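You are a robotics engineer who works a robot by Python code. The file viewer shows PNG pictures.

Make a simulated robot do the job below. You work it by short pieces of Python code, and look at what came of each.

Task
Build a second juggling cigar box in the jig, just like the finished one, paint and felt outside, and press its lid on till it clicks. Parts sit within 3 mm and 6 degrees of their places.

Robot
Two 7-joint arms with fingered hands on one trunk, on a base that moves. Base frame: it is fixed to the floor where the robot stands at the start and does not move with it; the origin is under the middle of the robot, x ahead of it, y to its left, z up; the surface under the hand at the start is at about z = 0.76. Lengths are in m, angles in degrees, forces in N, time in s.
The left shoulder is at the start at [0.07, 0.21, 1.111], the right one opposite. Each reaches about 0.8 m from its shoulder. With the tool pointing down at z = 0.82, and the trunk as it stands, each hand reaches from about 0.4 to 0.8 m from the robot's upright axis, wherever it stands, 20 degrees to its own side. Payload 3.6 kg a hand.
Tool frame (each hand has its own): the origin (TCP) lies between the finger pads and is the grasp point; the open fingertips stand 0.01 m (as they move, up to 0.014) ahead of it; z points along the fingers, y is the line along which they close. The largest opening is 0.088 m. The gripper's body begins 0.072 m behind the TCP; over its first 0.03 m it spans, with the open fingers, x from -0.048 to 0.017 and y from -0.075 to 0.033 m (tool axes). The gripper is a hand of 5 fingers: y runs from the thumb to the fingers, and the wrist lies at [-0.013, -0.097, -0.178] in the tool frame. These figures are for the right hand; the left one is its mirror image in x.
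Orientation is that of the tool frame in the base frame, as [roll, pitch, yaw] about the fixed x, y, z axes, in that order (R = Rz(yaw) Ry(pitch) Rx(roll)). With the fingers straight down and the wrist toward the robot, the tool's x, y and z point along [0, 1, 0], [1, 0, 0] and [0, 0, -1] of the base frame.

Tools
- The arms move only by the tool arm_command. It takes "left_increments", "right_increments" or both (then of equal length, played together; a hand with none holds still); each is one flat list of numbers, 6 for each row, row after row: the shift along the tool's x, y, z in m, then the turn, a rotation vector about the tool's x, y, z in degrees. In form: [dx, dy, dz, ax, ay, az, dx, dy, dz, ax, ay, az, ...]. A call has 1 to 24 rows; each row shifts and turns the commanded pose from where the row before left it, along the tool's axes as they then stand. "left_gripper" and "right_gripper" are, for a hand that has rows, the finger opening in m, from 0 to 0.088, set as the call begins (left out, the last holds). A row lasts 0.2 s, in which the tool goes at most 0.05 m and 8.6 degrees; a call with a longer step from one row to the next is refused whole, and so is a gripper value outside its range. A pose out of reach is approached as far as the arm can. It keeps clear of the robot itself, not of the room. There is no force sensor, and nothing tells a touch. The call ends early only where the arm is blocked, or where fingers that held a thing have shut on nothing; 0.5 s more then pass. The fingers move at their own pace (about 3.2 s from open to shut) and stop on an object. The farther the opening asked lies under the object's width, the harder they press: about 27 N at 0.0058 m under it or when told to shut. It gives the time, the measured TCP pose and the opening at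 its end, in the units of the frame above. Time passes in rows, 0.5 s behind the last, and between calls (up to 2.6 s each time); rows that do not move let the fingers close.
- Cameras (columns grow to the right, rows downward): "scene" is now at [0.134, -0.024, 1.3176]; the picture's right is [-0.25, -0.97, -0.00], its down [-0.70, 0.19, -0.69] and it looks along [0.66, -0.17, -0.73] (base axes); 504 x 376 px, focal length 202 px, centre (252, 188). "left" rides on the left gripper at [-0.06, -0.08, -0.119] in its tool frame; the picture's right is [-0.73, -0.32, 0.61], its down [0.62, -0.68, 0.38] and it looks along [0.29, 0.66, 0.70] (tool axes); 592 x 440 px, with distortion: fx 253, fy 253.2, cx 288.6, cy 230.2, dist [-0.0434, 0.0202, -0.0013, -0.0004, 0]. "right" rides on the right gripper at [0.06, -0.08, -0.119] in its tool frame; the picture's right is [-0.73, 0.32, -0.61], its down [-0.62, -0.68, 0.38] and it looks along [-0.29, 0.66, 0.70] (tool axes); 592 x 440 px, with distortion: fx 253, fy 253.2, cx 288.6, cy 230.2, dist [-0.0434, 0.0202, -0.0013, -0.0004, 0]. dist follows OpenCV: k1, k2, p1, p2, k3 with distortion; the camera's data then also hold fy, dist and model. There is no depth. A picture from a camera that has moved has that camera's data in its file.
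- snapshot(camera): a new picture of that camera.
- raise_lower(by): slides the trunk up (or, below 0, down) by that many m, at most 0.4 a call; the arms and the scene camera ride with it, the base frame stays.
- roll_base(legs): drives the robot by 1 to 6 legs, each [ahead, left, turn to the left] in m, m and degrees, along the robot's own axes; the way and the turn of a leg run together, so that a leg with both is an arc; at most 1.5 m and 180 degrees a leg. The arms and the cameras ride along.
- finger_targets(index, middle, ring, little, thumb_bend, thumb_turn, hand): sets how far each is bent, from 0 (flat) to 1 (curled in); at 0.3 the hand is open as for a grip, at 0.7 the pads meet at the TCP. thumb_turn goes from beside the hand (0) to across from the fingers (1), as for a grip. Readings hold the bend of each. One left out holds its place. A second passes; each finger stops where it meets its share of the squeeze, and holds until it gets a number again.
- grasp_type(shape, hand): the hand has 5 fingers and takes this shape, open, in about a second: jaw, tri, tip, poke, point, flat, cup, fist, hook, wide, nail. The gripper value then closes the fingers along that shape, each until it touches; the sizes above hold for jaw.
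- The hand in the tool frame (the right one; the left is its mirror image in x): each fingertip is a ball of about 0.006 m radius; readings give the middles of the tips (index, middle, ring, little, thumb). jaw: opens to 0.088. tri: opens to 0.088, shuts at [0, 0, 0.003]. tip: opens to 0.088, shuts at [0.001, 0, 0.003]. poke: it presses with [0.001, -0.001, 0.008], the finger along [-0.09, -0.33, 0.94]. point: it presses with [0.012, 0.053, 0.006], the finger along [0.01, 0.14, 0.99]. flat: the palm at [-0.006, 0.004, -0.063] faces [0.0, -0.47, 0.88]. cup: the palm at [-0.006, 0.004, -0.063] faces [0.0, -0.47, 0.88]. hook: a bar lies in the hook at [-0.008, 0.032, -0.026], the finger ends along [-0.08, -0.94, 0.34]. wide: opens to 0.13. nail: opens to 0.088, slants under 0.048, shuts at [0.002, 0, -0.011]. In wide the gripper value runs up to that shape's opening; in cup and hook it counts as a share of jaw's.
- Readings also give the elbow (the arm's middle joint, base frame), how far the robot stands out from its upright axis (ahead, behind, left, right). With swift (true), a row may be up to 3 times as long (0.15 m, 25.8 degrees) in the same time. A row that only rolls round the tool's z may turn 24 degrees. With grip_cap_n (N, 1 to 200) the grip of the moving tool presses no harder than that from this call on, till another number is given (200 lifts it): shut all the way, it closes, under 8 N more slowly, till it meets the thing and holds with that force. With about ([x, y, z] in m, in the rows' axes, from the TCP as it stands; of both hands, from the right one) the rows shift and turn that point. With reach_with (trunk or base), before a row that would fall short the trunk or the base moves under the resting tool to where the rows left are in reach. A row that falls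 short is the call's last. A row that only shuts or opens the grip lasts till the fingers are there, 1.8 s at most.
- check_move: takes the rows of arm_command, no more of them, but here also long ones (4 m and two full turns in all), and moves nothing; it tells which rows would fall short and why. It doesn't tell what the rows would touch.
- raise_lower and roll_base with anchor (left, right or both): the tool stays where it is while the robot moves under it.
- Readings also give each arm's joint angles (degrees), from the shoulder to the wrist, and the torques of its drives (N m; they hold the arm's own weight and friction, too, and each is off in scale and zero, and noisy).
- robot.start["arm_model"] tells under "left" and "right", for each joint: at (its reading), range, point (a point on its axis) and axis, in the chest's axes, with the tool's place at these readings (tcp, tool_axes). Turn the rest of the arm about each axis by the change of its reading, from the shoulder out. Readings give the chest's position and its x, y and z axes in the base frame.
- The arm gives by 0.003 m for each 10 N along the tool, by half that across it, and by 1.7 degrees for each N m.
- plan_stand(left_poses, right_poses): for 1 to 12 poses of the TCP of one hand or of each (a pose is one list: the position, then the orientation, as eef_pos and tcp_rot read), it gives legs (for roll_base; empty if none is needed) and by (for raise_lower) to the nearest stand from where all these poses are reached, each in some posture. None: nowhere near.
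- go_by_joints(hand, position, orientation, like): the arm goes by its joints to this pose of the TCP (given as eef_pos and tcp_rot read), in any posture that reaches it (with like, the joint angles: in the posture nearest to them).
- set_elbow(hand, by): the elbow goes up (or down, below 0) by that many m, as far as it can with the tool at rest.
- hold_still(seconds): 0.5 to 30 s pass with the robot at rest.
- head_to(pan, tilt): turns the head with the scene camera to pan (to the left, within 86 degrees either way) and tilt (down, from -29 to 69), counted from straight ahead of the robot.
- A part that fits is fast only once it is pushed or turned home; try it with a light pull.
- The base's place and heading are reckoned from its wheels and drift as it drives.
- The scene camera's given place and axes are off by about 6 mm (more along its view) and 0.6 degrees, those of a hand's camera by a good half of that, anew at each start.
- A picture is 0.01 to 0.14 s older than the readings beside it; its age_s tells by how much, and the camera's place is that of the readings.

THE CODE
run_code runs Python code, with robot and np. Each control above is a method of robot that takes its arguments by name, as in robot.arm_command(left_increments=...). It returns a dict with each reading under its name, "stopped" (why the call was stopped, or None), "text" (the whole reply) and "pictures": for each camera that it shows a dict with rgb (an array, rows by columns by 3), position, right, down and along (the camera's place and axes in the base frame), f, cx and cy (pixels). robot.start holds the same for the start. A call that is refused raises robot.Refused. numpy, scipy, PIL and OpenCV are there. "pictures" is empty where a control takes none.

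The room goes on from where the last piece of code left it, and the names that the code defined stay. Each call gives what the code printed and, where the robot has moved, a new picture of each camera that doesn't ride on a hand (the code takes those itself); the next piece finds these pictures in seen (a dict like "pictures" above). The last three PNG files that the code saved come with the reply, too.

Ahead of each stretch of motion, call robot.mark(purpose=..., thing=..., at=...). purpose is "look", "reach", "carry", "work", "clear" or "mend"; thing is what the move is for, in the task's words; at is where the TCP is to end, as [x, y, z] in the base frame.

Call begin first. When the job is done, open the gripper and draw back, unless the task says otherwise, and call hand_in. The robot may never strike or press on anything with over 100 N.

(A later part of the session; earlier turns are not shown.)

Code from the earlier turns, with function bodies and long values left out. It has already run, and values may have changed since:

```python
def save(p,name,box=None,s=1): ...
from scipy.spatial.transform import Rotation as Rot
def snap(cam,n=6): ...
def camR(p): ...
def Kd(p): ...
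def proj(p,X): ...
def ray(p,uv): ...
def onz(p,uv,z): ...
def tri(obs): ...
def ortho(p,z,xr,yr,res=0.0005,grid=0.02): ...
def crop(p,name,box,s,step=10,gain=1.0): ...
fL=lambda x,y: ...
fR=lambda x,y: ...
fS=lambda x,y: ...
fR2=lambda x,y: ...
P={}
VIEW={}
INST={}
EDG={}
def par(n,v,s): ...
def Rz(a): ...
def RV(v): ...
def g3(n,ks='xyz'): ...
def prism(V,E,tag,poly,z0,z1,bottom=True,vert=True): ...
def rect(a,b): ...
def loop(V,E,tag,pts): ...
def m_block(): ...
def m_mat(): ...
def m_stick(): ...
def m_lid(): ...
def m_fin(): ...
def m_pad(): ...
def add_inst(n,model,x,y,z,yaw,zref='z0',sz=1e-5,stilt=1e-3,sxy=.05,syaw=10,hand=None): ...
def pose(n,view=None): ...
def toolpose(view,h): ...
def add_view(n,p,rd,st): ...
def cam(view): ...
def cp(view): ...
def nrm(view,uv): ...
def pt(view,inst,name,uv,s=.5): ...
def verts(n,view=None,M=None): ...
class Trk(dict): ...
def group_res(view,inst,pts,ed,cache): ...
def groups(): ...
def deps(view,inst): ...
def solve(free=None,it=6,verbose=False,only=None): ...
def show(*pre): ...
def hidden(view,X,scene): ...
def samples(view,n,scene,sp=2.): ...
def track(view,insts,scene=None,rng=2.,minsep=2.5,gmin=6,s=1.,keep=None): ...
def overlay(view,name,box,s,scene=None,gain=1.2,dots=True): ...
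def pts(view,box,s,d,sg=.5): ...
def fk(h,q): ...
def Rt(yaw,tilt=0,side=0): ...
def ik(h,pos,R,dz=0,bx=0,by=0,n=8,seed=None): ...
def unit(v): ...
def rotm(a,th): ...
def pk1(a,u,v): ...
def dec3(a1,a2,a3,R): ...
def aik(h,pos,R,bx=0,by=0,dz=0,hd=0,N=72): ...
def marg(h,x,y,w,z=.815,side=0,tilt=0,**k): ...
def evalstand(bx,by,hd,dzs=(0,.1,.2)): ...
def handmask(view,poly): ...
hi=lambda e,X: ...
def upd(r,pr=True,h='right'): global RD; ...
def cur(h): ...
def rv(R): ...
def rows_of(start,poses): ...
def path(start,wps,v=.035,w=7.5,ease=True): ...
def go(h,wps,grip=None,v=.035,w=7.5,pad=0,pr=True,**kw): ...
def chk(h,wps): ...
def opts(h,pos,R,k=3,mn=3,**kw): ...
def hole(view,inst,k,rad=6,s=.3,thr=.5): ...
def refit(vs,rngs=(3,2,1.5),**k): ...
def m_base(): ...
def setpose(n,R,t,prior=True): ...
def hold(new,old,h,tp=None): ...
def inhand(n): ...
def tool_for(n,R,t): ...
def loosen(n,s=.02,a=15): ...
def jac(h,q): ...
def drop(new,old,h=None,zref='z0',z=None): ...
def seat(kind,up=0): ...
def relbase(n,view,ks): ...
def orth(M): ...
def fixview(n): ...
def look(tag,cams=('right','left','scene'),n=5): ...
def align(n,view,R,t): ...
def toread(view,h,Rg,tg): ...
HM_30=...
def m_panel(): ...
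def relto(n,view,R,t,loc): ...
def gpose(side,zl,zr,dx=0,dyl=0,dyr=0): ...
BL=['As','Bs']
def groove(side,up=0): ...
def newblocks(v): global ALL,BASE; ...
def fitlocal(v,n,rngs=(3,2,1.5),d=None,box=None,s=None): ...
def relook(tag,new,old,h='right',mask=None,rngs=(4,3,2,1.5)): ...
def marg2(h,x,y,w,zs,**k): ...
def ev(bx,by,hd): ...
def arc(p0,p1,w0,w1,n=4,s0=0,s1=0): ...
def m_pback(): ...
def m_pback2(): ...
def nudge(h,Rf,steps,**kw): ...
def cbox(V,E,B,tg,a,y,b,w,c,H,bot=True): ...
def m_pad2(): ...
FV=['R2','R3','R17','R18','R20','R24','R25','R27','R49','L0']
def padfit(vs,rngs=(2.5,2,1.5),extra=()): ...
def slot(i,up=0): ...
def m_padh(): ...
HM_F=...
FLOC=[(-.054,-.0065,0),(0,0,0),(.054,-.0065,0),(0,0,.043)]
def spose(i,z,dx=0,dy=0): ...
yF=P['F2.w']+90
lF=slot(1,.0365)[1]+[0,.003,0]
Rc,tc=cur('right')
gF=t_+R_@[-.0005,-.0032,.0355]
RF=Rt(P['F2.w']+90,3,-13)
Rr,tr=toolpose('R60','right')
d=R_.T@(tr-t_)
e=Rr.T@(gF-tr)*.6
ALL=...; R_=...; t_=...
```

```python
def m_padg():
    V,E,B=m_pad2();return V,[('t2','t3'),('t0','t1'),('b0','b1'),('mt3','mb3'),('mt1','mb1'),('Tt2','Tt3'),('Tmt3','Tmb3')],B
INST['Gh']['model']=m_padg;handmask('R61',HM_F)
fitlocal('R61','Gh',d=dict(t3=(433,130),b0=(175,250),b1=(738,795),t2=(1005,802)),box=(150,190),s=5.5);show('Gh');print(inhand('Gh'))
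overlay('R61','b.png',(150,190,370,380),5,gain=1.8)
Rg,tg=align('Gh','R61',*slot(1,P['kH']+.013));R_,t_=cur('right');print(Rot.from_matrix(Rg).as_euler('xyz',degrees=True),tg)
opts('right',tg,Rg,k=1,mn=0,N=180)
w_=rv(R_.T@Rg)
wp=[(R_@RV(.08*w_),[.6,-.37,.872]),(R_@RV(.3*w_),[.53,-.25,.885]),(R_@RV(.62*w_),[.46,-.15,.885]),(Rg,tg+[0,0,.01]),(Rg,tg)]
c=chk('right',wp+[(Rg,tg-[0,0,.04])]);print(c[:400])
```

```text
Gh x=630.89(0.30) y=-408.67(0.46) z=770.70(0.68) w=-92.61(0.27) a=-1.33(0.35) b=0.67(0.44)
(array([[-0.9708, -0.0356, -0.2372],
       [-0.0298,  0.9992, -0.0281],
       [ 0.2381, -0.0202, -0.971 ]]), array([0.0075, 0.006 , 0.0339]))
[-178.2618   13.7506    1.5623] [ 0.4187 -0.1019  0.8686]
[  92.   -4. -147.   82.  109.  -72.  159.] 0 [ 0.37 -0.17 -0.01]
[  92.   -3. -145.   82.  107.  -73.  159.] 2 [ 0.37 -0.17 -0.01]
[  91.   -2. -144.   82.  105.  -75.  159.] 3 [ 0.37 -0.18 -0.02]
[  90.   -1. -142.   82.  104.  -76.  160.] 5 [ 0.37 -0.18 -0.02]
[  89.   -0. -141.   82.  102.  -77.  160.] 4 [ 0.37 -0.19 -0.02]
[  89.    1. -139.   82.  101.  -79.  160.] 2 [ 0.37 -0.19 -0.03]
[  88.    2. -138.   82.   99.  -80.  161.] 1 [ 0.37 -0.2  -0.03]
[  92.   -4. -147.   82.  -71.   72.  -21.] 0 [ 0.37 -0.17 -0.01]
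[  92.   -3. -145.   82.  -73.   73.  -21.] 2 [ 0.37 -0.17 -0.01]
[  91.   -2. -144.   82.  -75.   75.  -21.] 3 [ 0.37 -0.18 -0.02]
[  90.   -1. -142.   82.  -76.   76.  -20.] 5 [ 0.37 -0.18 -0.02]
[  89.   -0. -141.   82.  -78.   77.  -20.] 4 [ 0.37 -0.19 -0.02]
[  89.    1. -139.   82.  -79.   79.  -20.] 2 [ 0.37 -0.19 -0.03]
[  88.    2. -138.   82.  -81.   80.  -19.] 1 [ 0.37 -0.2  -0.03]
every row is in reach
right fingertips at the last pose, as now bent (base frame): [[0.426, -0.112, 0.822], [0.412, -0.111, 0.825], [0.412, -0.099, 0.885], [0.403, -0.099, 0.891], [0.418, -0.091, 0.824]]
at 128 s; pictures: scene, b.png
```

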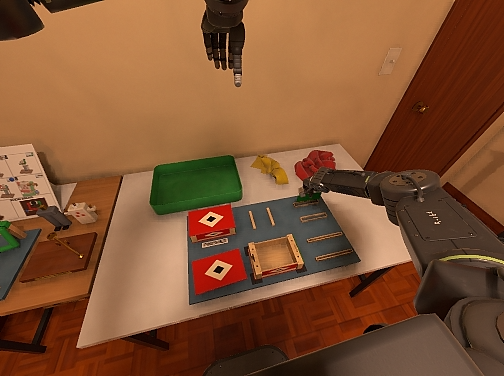

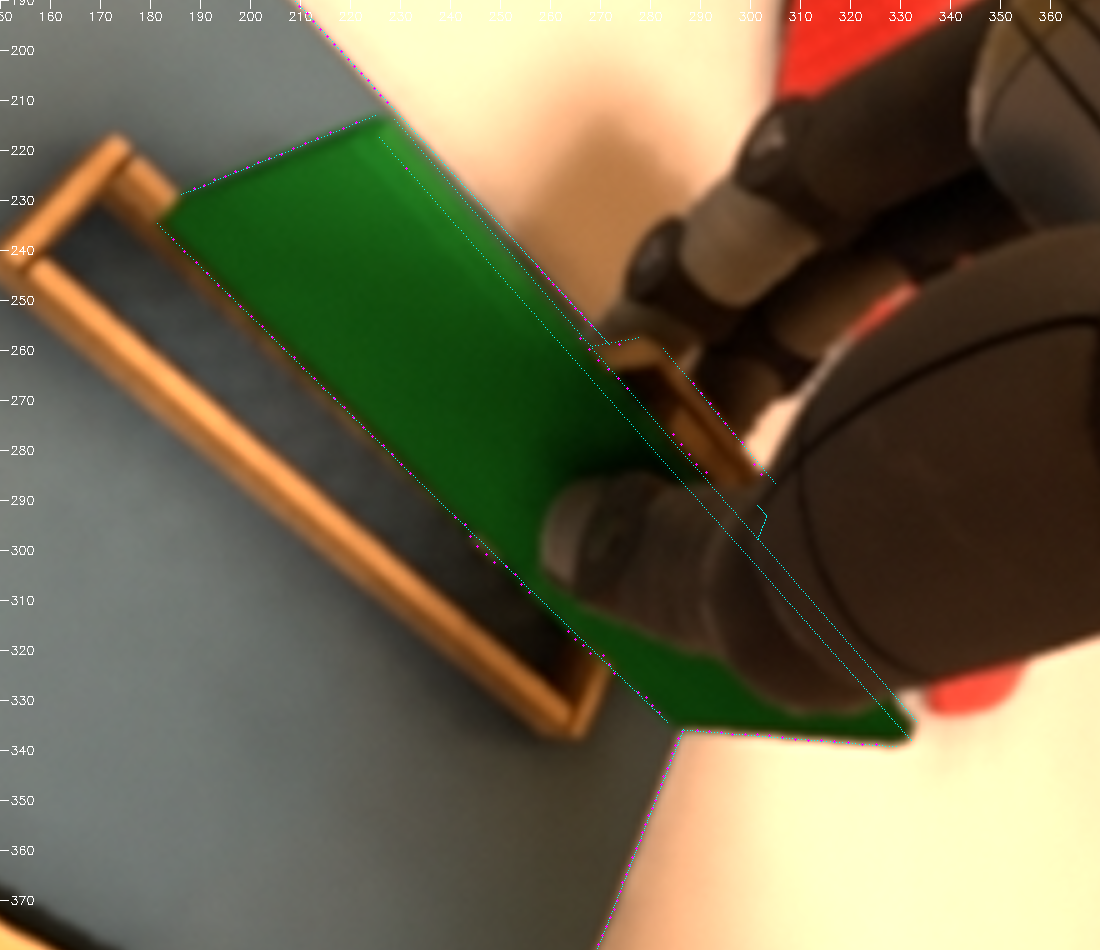

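```python
r=go('right',wp,v=.03,w=6.5)
print(r['right_fingertips'])
v=relook('62','Gh2','Gh',mask=HM_F);relto('Gh2',v,*slot(1,P['kH']),FLOC);relto('Gh',v,*slot(1,P['kH']),FLOC);show(*BL,'sr62')
overlay(v,'a.png',(120,170,380,410),4.5,gain=1.6);
```

```text
t 132.4 stopped None right [0.419, -0.1011, 0.8688] [-178.2, 13.7, 1.7] w 0.008 
  q [89.5, 0.9, -138.8, 83.0, 100.7, -78.9, 161.2] tau [19.79, 0.46, 2.8, -0.7, -0.15, -0.3, -0.02] chest [0.0055, -0.0013, 1.2879]
[[0.0071, 0.0117, 0.0028], [-0.0073, 0.0104, 0.0031], [-0.0216, -0.0042, -0.0542], [-0.0309, -0.0041, -0.0589], [0.0004, -0.0097, 0.0028]]
[ 0.85  0.58 12.2 ] [ 1.01 -0.93 12.45] [ 0.8  -2.44 12.65] [ 0.82 -1.08 12.45] rot [ 0.2  -0.24 -1.6 ]
[ 0.57 -0.67 12.52] [ 0.58 -0.81 12.61] [ 0.57 -0.94 12.72] [ 0.51 -0.74 12.61] rot [-0.08 -0.11 -0.14]
AsR62 x=415.30(0.64) y=-258.99(0.29) z=6.70(0.00) w=-0.73(0.28) a=0.00(0.00) b=0.00(0.00)
BsR62 x=418.50(0.19) y=-111.67(0.12) z=6.70(0.00) w=179.53(0.15) a=0.00(0.00) b=0.00(0.00)
sr62 x=0.65(0.15) y=-0.23(0.07) z=-0.82(0.16) a=-0.02(0.03) b=0.08(0.04) c=-0.18(0.03)
at 132 s; pictures: scene, a.png
```

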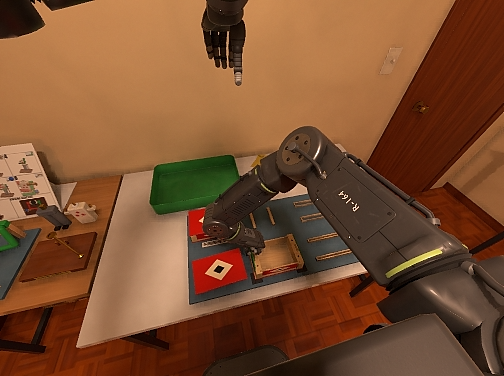

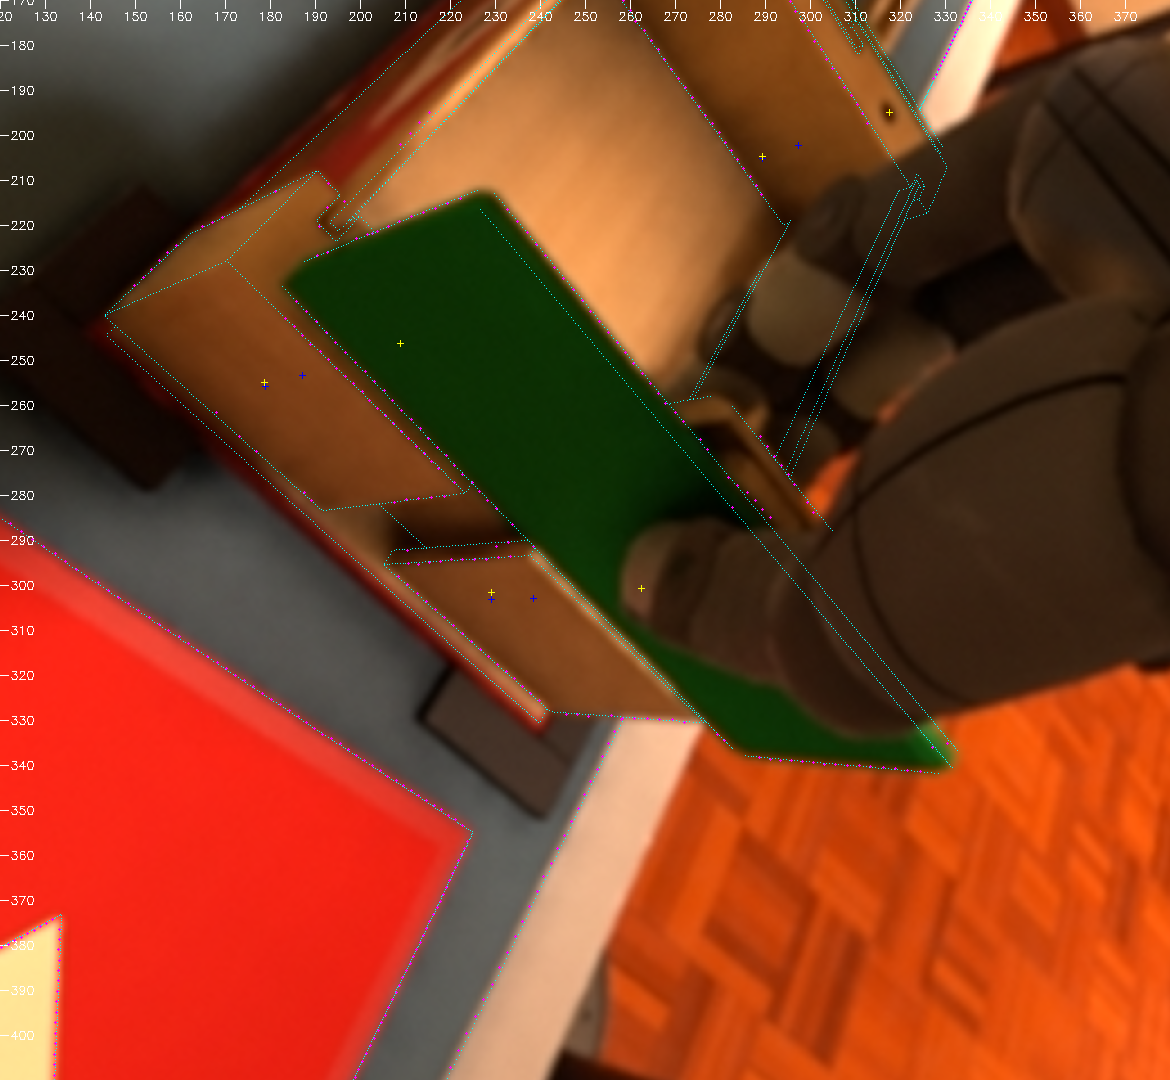

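```python
r=go('right',[align('Gh2','R62',*spose(1,.007,.0004,-.0005)),align('Gh2','R62',*spose(1,.002,.0004,-.0005))],v=.003,w=1.5)
v=relook('63','Gh3','Gh2',mask=HM_F);relto('Gh3',v,*slot(1,P['kH']),FLOC);relto('Gh2',v,*slot(1,P['kH']),FLOC)
overlay(v,'a.png',(140,190,360,380),5,gain=1.8);
```

```text
t 133.7 stopped None right [0.421, -0.1021, 0.8561] [-178.3, 13.4, 3.0] w 0.008 
  q [87.9, 0.3, -139.6, 81.3, 99.1, -78.2, 160.3] tau [20.17, -0.4, 2.91, -0.28, -0.15, -0.31, 0.03] chest [0.0055, -0.0013, 1.2879]
[-1.73  0.77  0.41] [-1.71  0.59  0.21] [-1.74  0.4  -0.04] [-1.54  0.44  0.21] rot [ 0.19  0.24 -0.19]
[-1.72  0.76  0.44] [-1.7   0.61  0.38] [-1.72  0.46  0.25] [-1.62  0.37  0.38] rot [ 0.31  0.1  -0.16]
at 134 s; pictures: scene, a.png
```

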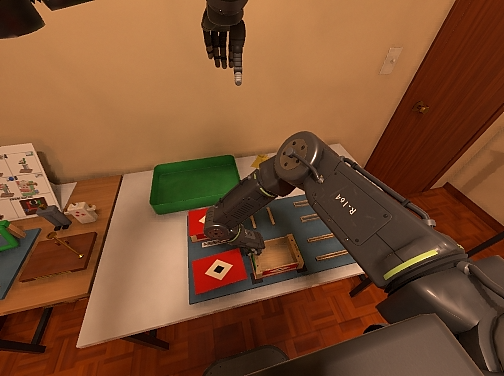

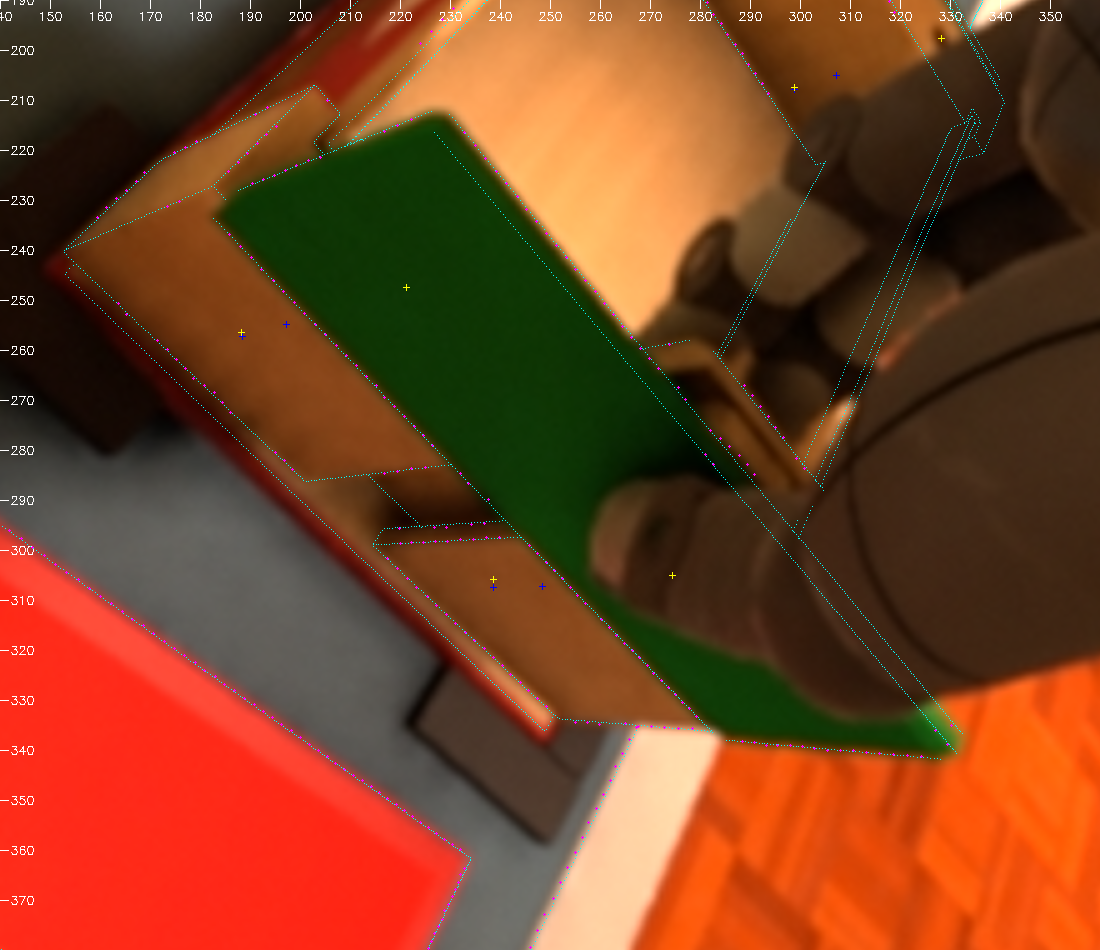

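```python
robot.mark(purpose='work',thing='second felt pad',at=[float(x) for x in slot(1,.053)[1]])
r=nudge('right',slot(1)[0],[(.9,-.4,0.01)])
v=relook('64','Gh4','Gh3',mask=HM_F);e=relto('Gh4',v,*slot(1,P['kH']),FLOC)*1000
if abs(e[1,0])<.8 and abs(e[1,1]+.1)<.7:
    r=nudge('right',slot(1)[0],[(-.4*e[1,0],-.4*(e[1,1]+.1),-1),(0,0,-1.5),(0,0,-2),(0,0,-2)])
    v=relook('65','Gh5','Gh4',mask=HM_F);relto('Gh5',v,*slot(1,P['kH']),FLOC);relto('Gh4',v,*slot(1,P['kH']),FLOC)
overlay(v,'a.png',(140,190,360,380),4,gain=1.8);print(r['right_fingertips'])
```

```text
t 134.3 stopped None right [0.42, -0.1021, 0.8558] [-178.3, 13.3, 3.1] w 0.008 
  q [87.9, 0.2, -139.5, 81.4, 99.1, -78.2, 160.5] tau [19.73, -0.37, 3.02, -0.41, -0.03, -0.38, 0.03] chest [0.0054, -0.0013, 1.2879]
[-0.88 -0.35  0.57] [-0.85 -0.59  0.37] [-0.88 -0.83  0.14] [-0.68 -0.71  0.37] rot [ 0.16  0.22 -0.25]
[[0.0071, 0.0117, 0.0028], [-0.0073, 0.0104, 0.0031], [-0.0216, -0.0042, -0.0542], [-0.0309, -0.0041, -0.0589], [0.0004, -0.0097, 0.0028]]
at 134 s; pictures: scene, a.png
```

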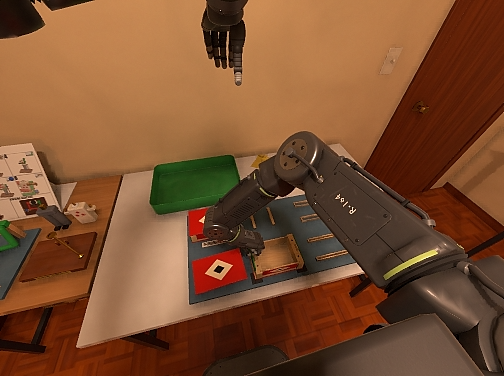

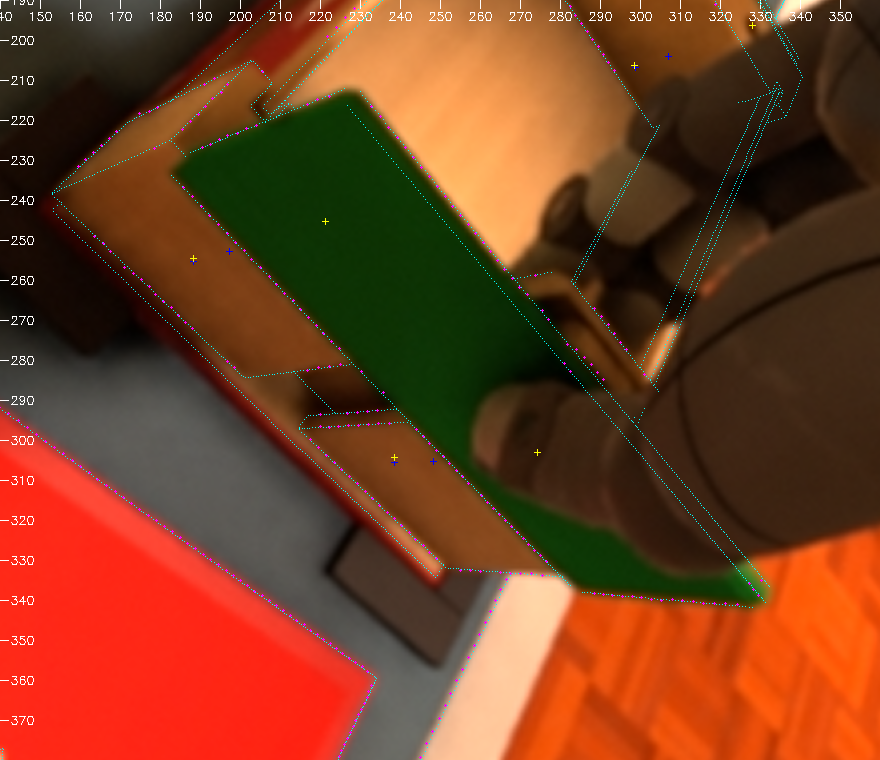

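```python
r=nudge('right',slot(1)[0],[(.75,0,-.5),(0,0,-1.5),(0,0,-2),(0,0,-2)])
v=relook('65','Gh5','Gh4',mask=HM_F);relto('Gh5',v,*slot(1,P['kH']),FLOC);relto('Gh4',v,*slot(1,P['kH']),FLOC)
overlay(v,'a.png',(140,190,360,380),4,gain=1.8);print(r['right_fingertips'])
```

```text
t 135.5 stopped None right [0.4188, -0.101, 0.8518] [-178.3, 13.3, 3.1] w 0.0073 
  q [87.1, 0.0, -139.6, 80.7, 98.8, -78.0, 160.5] tau [16.73, -0.23, 2.21, -0.5, -0.15, -0.01, -0.01] chest [0.0032, 0.0005, 1.2871]
[ 1.49 -2.17 -2.4 ] [ 1.36 -1.23 -2.09] [ 1.47 -0.29 -1.43] [ 0.96 -0.12 -2.1 ] rot [-1.49 -0.53  0.99]
[-0.01 -0.15 -4.09] [ 0.02 -0.44 -4.3 ] [-0.02 -0.74 -4.55] [ 0.2  -0.59 -4.3 ] rot [ 0.2   0.25 -0.31]
[[0.0074, 0.0109, 0.0032], [-0.0081, 0.0099, 0.0031], [-0.0216, -0.0042, -0.0542], [-0.0309, -0.0041, -0.0589], [-0.0023, -0.01, 0.0016]]
at 135 s; pictures: scene, a.png
```

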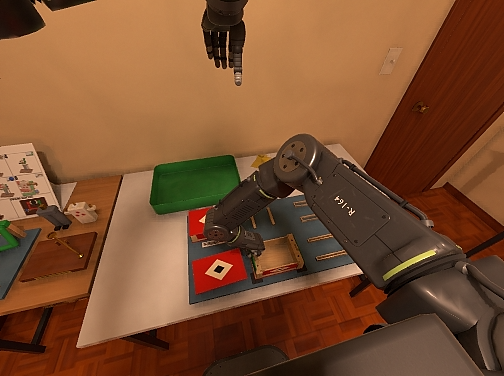

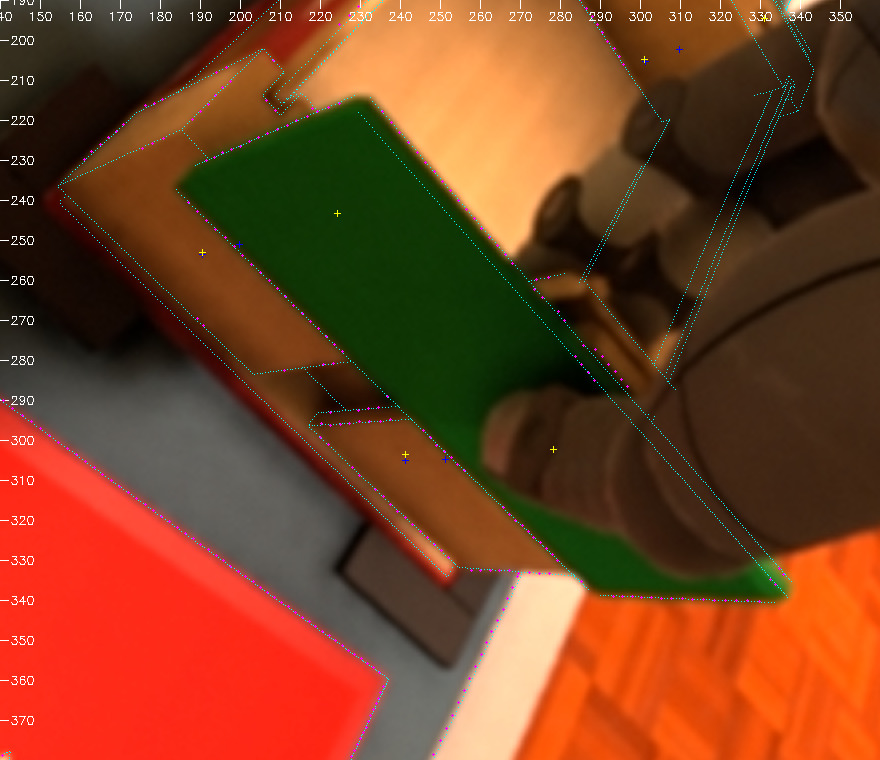

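```python
robot.mark(purpose='mend',thing='second felt pad',at=[float(x) for x in slot(1,.08)[1]])
r=nudge('right',slot(1)[0],[(0,0,2.5),(0,0,2),(.7,.7,-.3)])
v=relook('66','Gh6','Gh4',mask=HM_F);relto('Gh6',v,*slot(1,P['kH']),FLOC);relto('Gh4',v,*slot(1,P['kH']),FLOC)
overlay(v,'a.png',(140,190,360,380),4,gain=1.8);print(r['right_fingertips']);print(inhand('Gh6'))
```

```text
t 136.4 stopped None right [0.4173, -0.1021, 0.8542] [-178.3, 13.4, 3.1] w 0.0071 
  q [87.6, 0.2, -139.4, 81.6, 98.8, -78.2, 160.9] tau [20.98, 0.13, 2.95, -0.34, -0.1, -0.36, 0.02] chest [0.0036, 0.0002, 1.287]
[ 2.88 -2.01 -0.55] [ 2.81 -1.45  0.26] [ 2.86 -0.9   1.28] [ 2.07 -0.75  0.25] rot [-0.94 -0.97  0.58]
[ 1.43 -0.76 -1.29] [ 1.47 -1.07 -1.46] [ 1.43 -1.39 -1.67] [ 1.61 -1.19 -1.46] rot [ 0.15  0.2  -0.33]
[[0.0084, 0.0114, 0.003], [-0.0081, 0.0099, 0.0031], [-0.0216, -0.0042, -0.0542], [-0.0309, -0.0041, -0.0589], [-0.0007, -0.0102, 0.0024]]
(array([[-0.9752, -0.0421, -0.2173],
       [-0.0408,  0.9991, -0.0105],
       [ 0.2176, -0.0014, -0.976 ]]), array([0.0055, 0.0053, 0.033 ]))
at 136 s; pictures: scene, a.png
```

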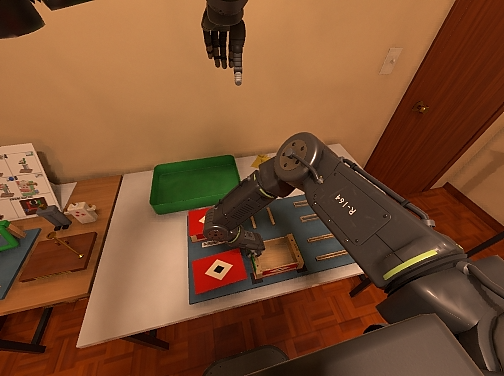

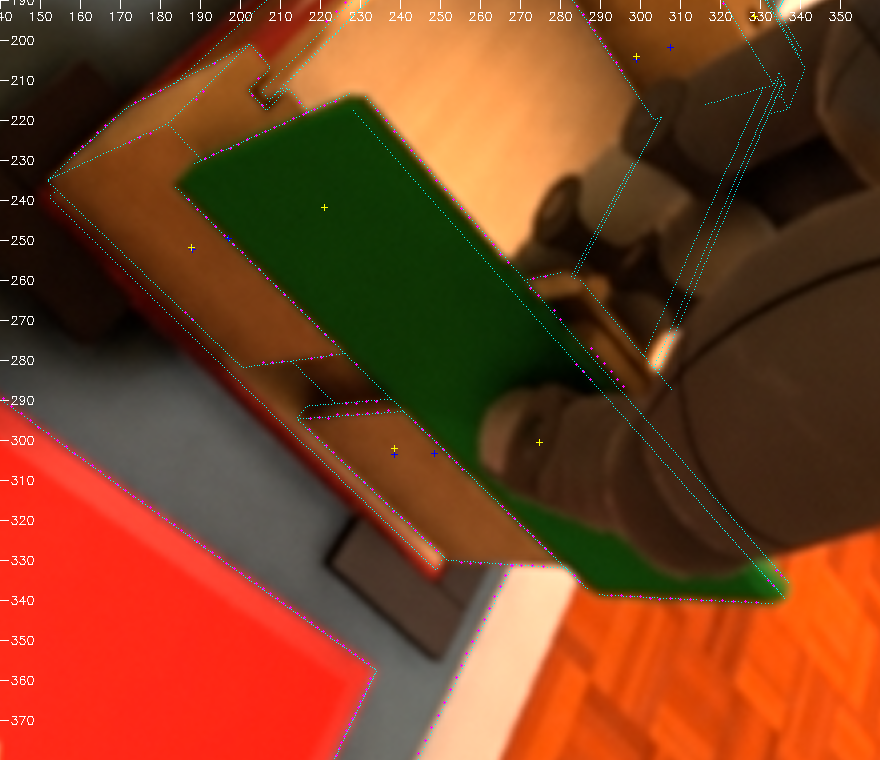

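```python
show(*BL,'sr66');print({k[1]:len(e['n']) for k,e in EDG.items() if k[0]=='R66'})
overlay('R66','a.png',(160,195,270,300),10,gain=2);overlay('R66','b.png',(240,245,350,350),10,gain=2.2);
look('66',('scene',));VIEW['S66']['scene']=VIEW['R66']['scene'];overlay('S66','c.png',(220,220,320,300),10,gain=1.5);
```

```text
AsR66 x=415.63(0.59) y=-258.83(0.31) z=6.70(0.00) w=-0.70(0.28) a=0.00(0.00) b=0.00(0.00)
BsR66 x=418.40(0.18) y=-111.56(0.15) z=6.70(0.00) w=179.69(0.17) a=0.00(0.00) b=0.00(0.00)
sr66 x=-0.10(0.14) y=0.12(0.07) z=0.16(0.15) a=-0.05(0.03) b=0.08(0.04) c=-0.16(0.03)
{'mat': 131, 's1': 139, 's2': 79, 'lid': 195, 'AsR66': 48, 'BsR66': 69, 'Pf': 7, 'Gh6': 104}
at 136 s; pictures: a.png, b.png, c.png
```

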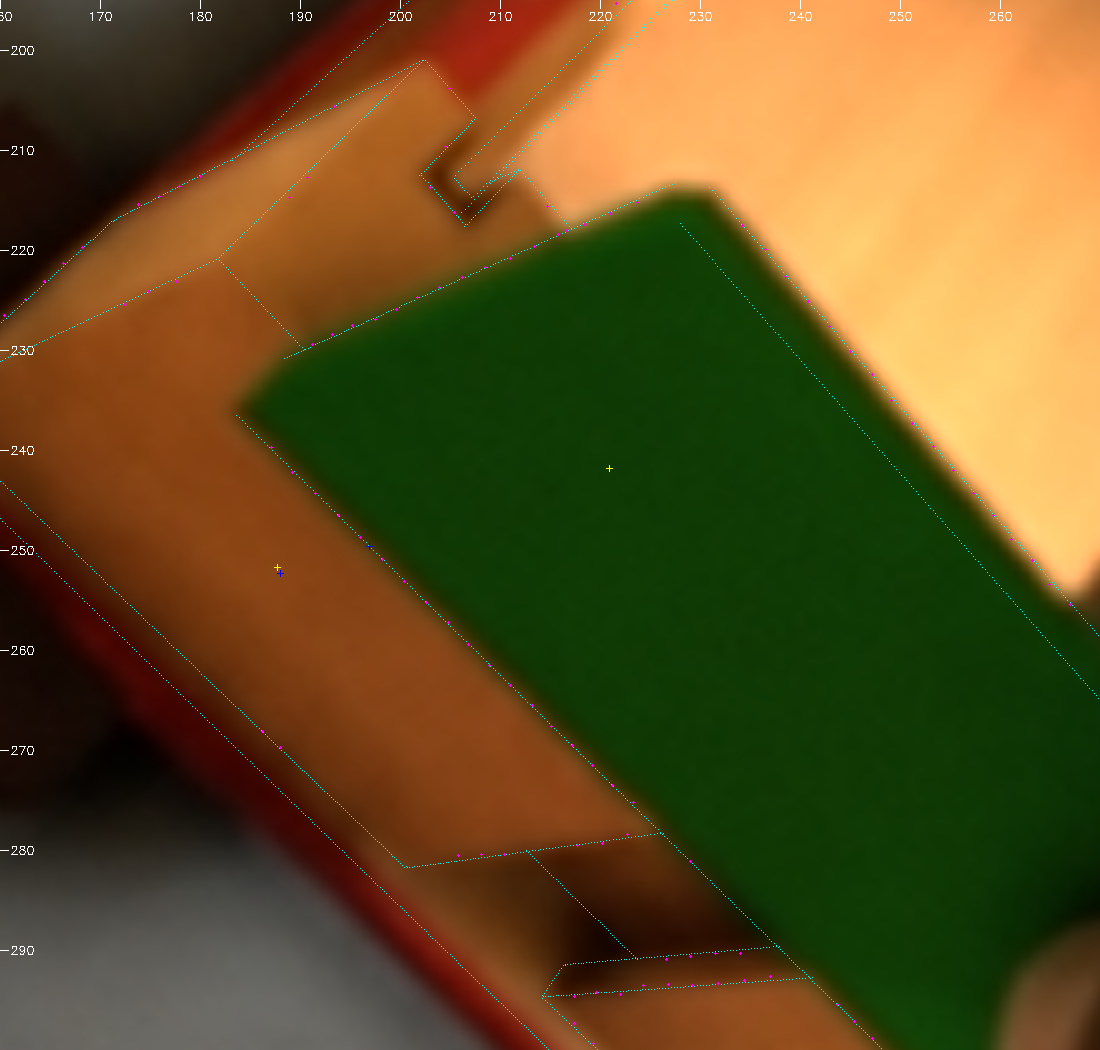

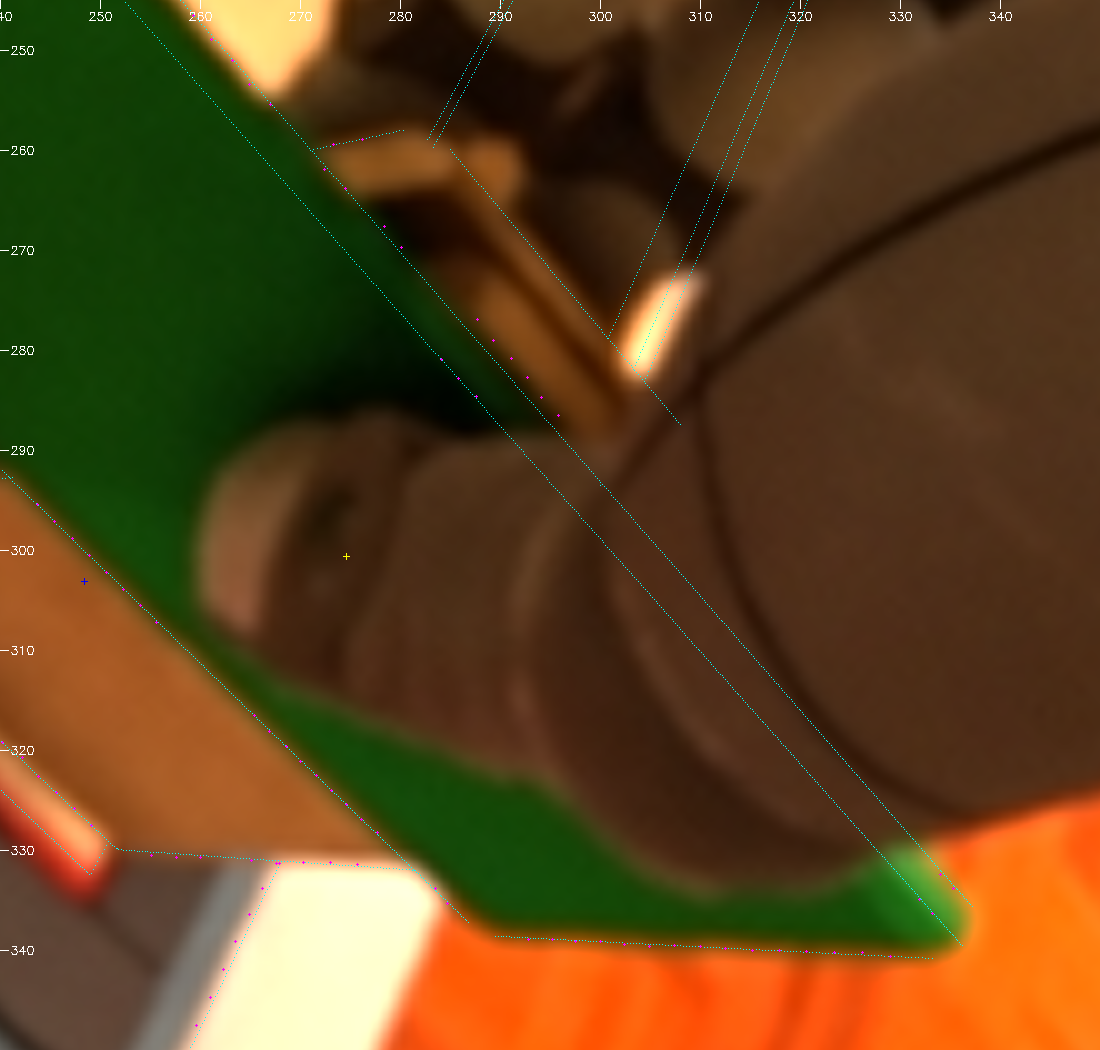

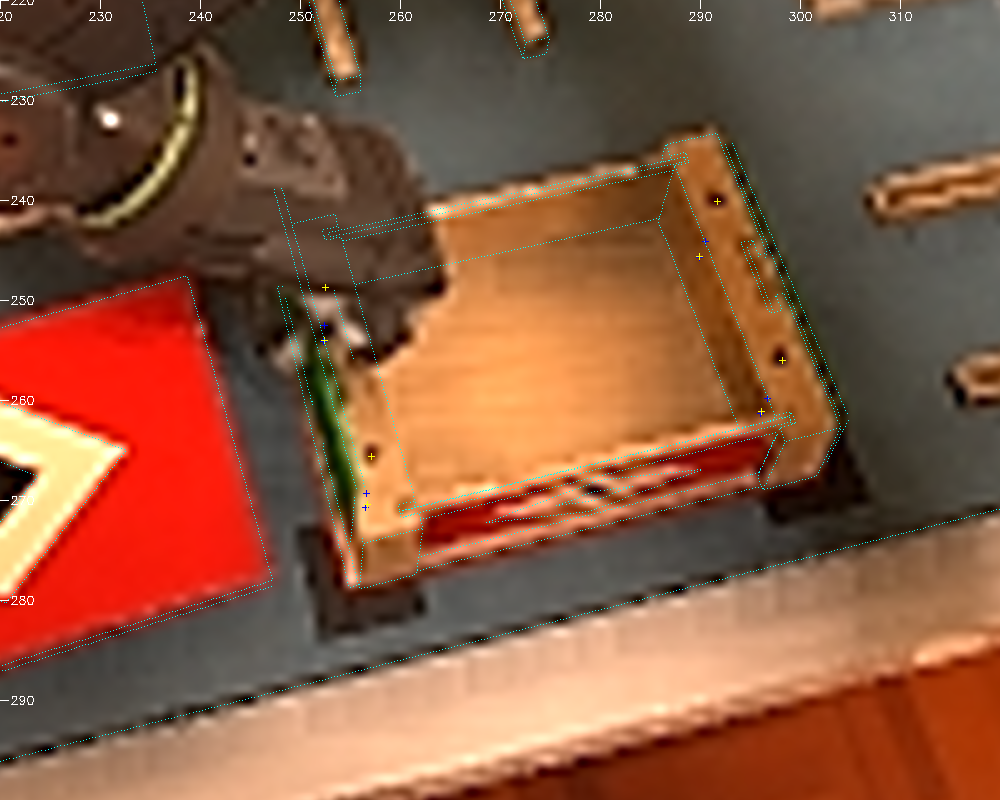

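```python
r=go('right',[align('Gh6','R66',*spose(1,.0005,.0016,-.0002))],v=.002,w=1)
v=relook('67','Gh7','Gh6',mask=HM_F);relto('Gh7',v,*slot(1,P['kH']),FLOC);relto('Gh6',v,*slot(1,P['kH']),FLOC)
```

```text
t 137.2 stopped None right [0.418, -0.1025, 0.8555] [-179.0, 12.7, 2.2] w 0.0072 
  q [87.6, -0.1, -139.6, 81.8, 98.6, -78.4, 162.4] tau [21.05, -0.36, 2.7, -0.32, -0.16, -0.34, 0.01] chest [0.0037, 0.0002, 1.2871]
[1.89 0.85 1.23] [1.91 0.66 0.78] [1.88 0.47 0.01] [ 2.4  -0.39  0.76] rot [ 1.4   0.65 -0.21]
[2.46 0.13 0.42] [2.46 0.09 0.59] [2.46 0.06 0.82] [2.3  0.29 0.59] rot [-0.26 -0.21 -0.03]
at 137 s; pictures: scene
```

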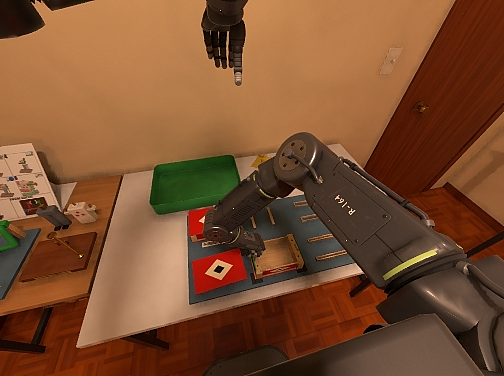

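```python
robot.mark(purpose='work',thing='second felt pad',at=[float(x) for x in slot(1,.053)[1]])
r=nudge('right',slot(1)[0],[(-.6,-.15,-.3),(0,0,-1.2)])
v=relook('68','Gh8','Gh7',mask=HM_F);relto('Gh8',v,*slot(1,P['kH']),FLOC);relto('Gh7',v,*slot(1,P['kH']),FLOC);print(r['right_fingertips'])
overlay(v,'a.png',(140,190,360,380),4,gain=1.8);
```

```text
t 137.9 stopped None right [0.4181, -0.1028, 0.8524] [-179.1, 12.6, 2.2] w 0.0069 
  q [87.3, -0.1, -139.7, 81.2, 98.5, -78.4, 162.2] tau [19.73, 0.36, 2.72, -0.56, -0.15, -0.28, 0.03] chest [0.0037, 0.0002, 1.2871]
[-0.13  1.79  0.1 ] [-0.03  0.75 -1.44] [-0.2  -0.29 -3.24] [ 1.28 -0.13 -1.47] rot [ 1.15  1.76 -1.12]
[ 0.78  1.06 -0.84] [ 0.79  0.97 -1.39] [ 0.77  0.89 -2.27] [ 1.35 -0.15 -1.4 ] rot [ 1.49  0.75 -0.1 ]
[[0.0078, 0.0099, 0.0035], [-0.0081, 0.0099, 0.0031], [-0.0216, -0.0042, -0.0542], [-0.0309, -0.0041, -0.0589], [0.0006, -0.0106, 0.003]]
at 138 s; pictures: scene, a.png
```

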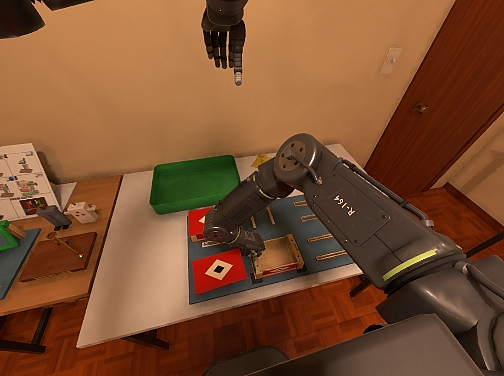

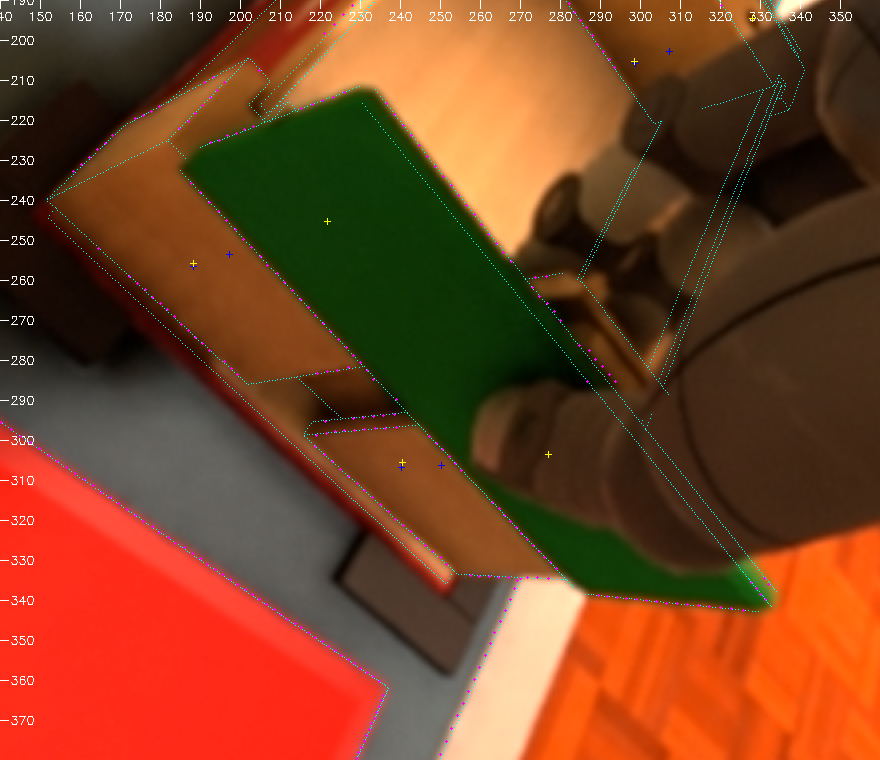

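```python
import inspect
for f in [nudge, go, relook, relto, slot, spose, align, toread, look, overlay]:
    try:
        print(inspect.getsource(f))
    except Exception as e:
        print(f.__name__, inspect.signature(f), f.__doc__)
print(cur('right'))
print(ALL, BL, FLOC)
print(P)
```

```text
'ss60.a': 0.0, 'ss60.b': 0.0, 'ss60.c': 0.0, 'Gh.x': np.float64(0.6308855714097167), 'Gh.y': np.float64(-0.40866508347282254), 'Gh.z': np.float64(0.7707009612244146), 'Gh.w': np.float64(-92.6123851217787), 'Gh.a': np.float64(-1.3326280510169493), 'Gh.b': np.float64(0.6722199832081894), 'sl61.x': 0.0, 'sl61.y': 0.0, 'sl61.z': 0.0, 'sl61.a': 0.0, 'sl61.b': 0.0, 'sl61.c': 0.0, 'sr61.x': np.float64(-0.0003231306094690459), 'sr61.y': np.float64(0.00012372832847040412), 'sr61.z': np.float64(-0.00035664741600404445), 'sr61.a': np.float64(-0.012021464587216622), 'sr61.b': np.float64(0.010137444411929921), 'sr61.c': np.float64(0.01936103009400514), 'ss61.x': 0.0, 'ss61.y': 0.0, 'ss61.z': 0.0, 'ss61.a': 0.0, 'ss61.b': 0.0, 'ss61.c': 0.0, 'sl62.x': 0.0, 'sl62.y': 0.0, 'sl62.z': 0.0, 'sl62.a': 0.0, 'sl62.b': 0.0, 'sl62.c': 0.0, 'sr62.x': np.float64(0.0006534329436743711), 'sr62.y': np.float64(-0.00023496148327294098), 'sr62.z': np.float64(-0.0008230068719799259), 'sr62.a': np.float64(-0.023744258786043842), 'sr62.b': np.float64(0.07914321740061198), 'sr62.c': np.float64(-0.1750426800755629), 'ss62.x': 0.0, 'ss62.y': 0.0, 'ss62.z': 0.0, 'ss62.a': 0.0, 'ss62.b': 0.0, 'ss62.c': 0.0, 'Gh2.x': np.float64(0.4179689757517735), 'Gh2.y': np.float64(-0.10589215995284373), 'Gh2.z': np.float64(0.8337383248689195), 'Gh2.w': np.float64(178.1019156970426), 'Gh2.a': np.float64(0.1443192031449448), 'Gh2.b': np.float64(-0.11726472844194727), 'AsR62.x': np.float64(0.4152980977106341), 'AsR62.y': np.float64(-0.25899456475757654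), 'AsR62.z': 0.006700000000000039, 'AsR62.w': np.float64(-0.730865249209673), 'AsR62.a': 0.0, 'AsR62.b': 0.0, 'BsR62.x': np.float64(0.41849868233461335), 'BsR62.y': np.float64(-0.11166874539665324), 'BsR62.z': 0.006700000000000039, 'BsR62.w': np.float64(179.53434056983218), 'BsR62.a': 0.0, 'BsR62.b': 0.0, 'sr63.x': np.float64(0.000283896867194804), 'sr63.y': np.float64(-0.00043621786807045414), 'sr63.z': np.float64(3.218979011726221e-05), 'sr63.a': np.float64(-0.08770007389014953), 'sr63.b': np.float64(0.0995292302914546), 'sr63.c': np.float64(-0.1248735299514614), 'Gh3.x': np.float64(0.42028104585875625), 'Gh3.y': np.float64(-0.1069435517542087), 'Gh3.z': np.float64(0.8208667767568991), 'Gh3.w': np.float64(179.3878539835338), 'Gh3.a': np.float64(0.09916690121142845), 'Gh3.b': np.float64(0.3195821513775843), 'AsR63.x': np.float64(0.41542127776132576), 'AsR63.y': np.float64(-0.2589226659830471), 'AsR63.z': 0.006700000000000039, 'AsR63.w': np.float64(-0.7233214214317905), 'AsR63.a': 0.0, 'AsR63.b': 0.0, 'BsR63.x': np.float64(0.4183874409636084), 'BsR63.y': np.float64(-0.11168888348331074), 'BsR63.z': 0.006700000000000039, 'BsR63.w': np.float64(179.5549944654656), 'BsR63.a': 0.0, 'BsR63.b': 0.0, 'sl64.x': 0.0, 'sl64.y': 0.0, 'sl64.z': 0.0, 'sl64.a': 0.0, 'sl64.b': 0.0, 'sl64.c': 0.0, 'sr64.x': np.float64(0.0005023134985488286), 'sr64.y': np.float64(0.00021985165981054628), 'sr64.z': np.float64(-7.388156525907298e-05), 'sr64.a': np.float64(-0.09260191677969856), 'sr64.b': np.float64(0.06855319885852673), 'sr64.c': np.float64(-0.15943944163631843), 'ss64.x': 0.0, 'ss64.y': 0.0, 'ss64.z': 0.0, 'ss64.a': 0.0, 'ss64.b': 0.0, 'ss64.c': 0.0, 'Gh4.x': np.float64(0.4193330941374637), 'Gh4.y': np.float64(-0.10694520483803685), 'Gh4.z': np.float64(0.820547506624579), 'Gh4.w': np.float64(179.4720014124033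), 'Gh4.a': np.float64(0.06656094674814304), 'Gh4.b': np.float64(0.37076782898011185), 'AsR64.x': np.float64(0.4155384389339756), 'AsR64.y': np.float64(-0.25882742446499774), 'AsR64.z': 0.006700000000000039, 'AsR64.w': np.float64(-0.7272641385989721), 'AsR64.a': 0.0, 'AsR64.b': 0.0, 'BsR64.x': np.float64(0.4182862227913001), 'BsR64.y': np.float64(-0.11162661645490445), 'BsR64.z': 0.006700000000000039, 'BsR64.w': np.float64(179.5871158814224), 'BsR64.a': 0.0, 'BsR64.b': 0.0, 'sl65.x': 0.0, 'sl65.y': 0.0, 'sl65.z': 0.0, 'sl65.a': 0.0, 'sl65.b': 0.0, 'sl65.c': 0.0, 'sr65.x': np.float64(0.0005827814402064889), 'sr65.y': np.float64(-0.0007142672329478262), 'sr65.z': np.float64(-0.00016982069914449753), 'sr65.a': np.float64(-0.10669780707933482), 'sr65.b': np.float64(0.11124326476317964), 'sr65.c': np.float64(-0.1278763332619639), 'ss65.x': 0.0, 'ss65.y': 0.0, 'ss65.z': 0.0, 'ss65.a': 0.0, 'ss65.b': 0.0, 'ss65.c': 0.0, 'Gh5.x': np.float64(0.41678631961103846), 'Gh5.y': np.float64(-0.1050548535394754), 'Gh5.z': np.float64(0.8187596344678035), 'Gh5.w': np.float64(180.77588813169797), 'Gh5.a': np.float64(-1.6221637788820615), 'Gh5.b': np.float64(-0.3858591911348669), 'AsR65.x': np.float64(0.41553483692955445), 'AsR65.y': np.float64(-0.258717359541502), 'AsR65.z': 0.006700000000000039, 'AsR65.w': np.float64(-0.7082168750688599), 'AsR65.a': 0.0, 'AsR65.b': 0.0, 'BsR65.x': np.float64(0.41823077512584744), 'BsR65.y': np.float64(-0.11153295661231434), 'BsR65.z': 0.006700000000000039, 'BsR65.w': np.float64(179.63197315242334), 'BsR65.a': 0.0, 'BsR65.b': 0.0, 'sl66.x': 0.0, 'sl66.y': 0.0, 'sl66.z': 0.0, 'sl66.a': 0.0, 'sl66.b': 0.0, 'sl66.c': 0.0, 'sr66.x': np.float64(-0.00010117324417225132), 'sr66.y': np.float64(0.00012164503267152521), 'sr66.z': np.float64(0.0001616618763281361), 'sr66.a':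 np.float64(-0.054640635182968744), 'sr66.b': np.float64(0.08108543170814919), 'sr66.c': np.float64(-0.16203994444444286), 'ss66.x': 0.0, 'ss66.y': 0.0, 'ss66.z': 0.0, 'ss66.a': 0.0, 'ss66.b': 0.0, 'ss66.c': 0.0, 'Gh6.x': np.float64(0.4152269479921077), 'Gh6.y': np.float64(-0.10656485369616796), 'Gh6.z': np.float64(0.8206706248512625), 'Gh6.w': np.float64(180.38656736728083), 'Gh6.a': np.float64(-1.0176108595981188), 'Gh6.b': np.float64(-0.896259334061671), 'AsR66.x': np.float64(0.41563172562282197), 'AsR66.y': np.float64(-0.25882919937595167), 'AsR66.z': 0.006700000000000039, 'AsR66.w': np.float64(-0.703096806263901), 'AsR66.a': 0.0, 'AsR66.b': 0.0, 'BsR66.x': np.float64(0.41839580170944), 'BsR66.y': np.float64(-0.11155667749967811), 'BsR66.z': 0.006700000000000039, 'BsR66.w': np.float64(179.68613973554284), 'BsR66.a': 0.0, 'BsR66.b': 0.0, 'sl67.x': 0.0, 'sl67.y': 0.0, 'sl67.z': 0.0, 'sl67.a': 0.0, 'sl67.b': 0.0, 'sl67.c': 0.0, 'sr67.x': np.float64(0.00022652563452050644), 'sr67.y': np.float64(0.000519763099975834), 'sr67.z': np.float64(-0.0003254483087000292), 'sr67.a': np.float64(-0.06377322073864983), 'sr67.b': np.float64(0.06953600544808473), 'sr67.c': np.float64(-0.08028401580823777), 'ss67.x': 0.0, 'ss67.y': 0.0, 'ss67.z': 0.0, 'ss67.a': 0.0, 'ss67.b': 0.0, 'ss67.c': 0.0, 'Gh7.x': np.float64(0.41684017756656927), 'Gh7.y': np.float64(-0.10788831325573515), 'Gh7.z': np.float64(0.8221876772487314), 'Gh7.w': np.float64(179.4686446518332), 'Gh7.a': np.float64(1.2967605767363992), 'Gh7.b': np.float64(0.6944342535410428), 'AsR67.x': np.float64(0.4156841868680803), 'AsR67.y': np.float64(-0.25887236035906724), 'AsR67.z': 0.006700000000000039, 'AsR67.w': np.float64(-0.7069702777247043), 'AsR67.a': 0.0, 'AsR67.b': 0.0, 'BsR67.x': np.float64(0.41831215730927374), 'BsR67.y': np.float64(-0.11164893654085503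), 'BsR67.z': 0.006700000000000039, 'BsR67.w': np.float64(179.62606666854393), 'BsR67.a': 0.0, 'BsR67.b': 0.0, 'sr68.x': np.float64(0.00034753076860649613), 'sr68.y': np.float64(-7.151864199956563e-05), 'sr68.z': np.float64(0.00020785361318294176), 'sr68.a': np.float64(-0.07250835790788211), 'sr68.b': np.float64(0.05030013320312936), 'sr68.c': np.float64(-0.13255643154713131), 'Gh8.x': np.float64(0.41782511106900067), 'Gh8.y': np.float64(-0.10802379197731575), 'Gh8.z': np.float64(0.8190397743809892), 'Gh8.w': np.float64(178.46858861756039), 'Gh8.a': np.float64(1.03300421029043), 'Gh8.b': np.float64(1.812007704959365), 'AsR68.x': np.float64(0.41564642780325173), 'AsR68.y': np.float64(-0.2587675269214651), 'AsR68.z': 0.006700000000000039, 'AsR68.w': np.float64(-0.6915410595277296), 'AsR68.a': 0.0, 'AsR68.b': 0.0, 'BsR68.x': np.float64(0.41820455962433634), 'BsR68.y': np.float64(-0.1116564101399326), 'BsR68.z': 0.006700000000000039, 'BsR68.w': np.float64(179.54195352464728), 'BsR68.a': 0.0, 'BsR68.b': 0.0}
at 138 s; pictures: none, as the robot has not moved
```

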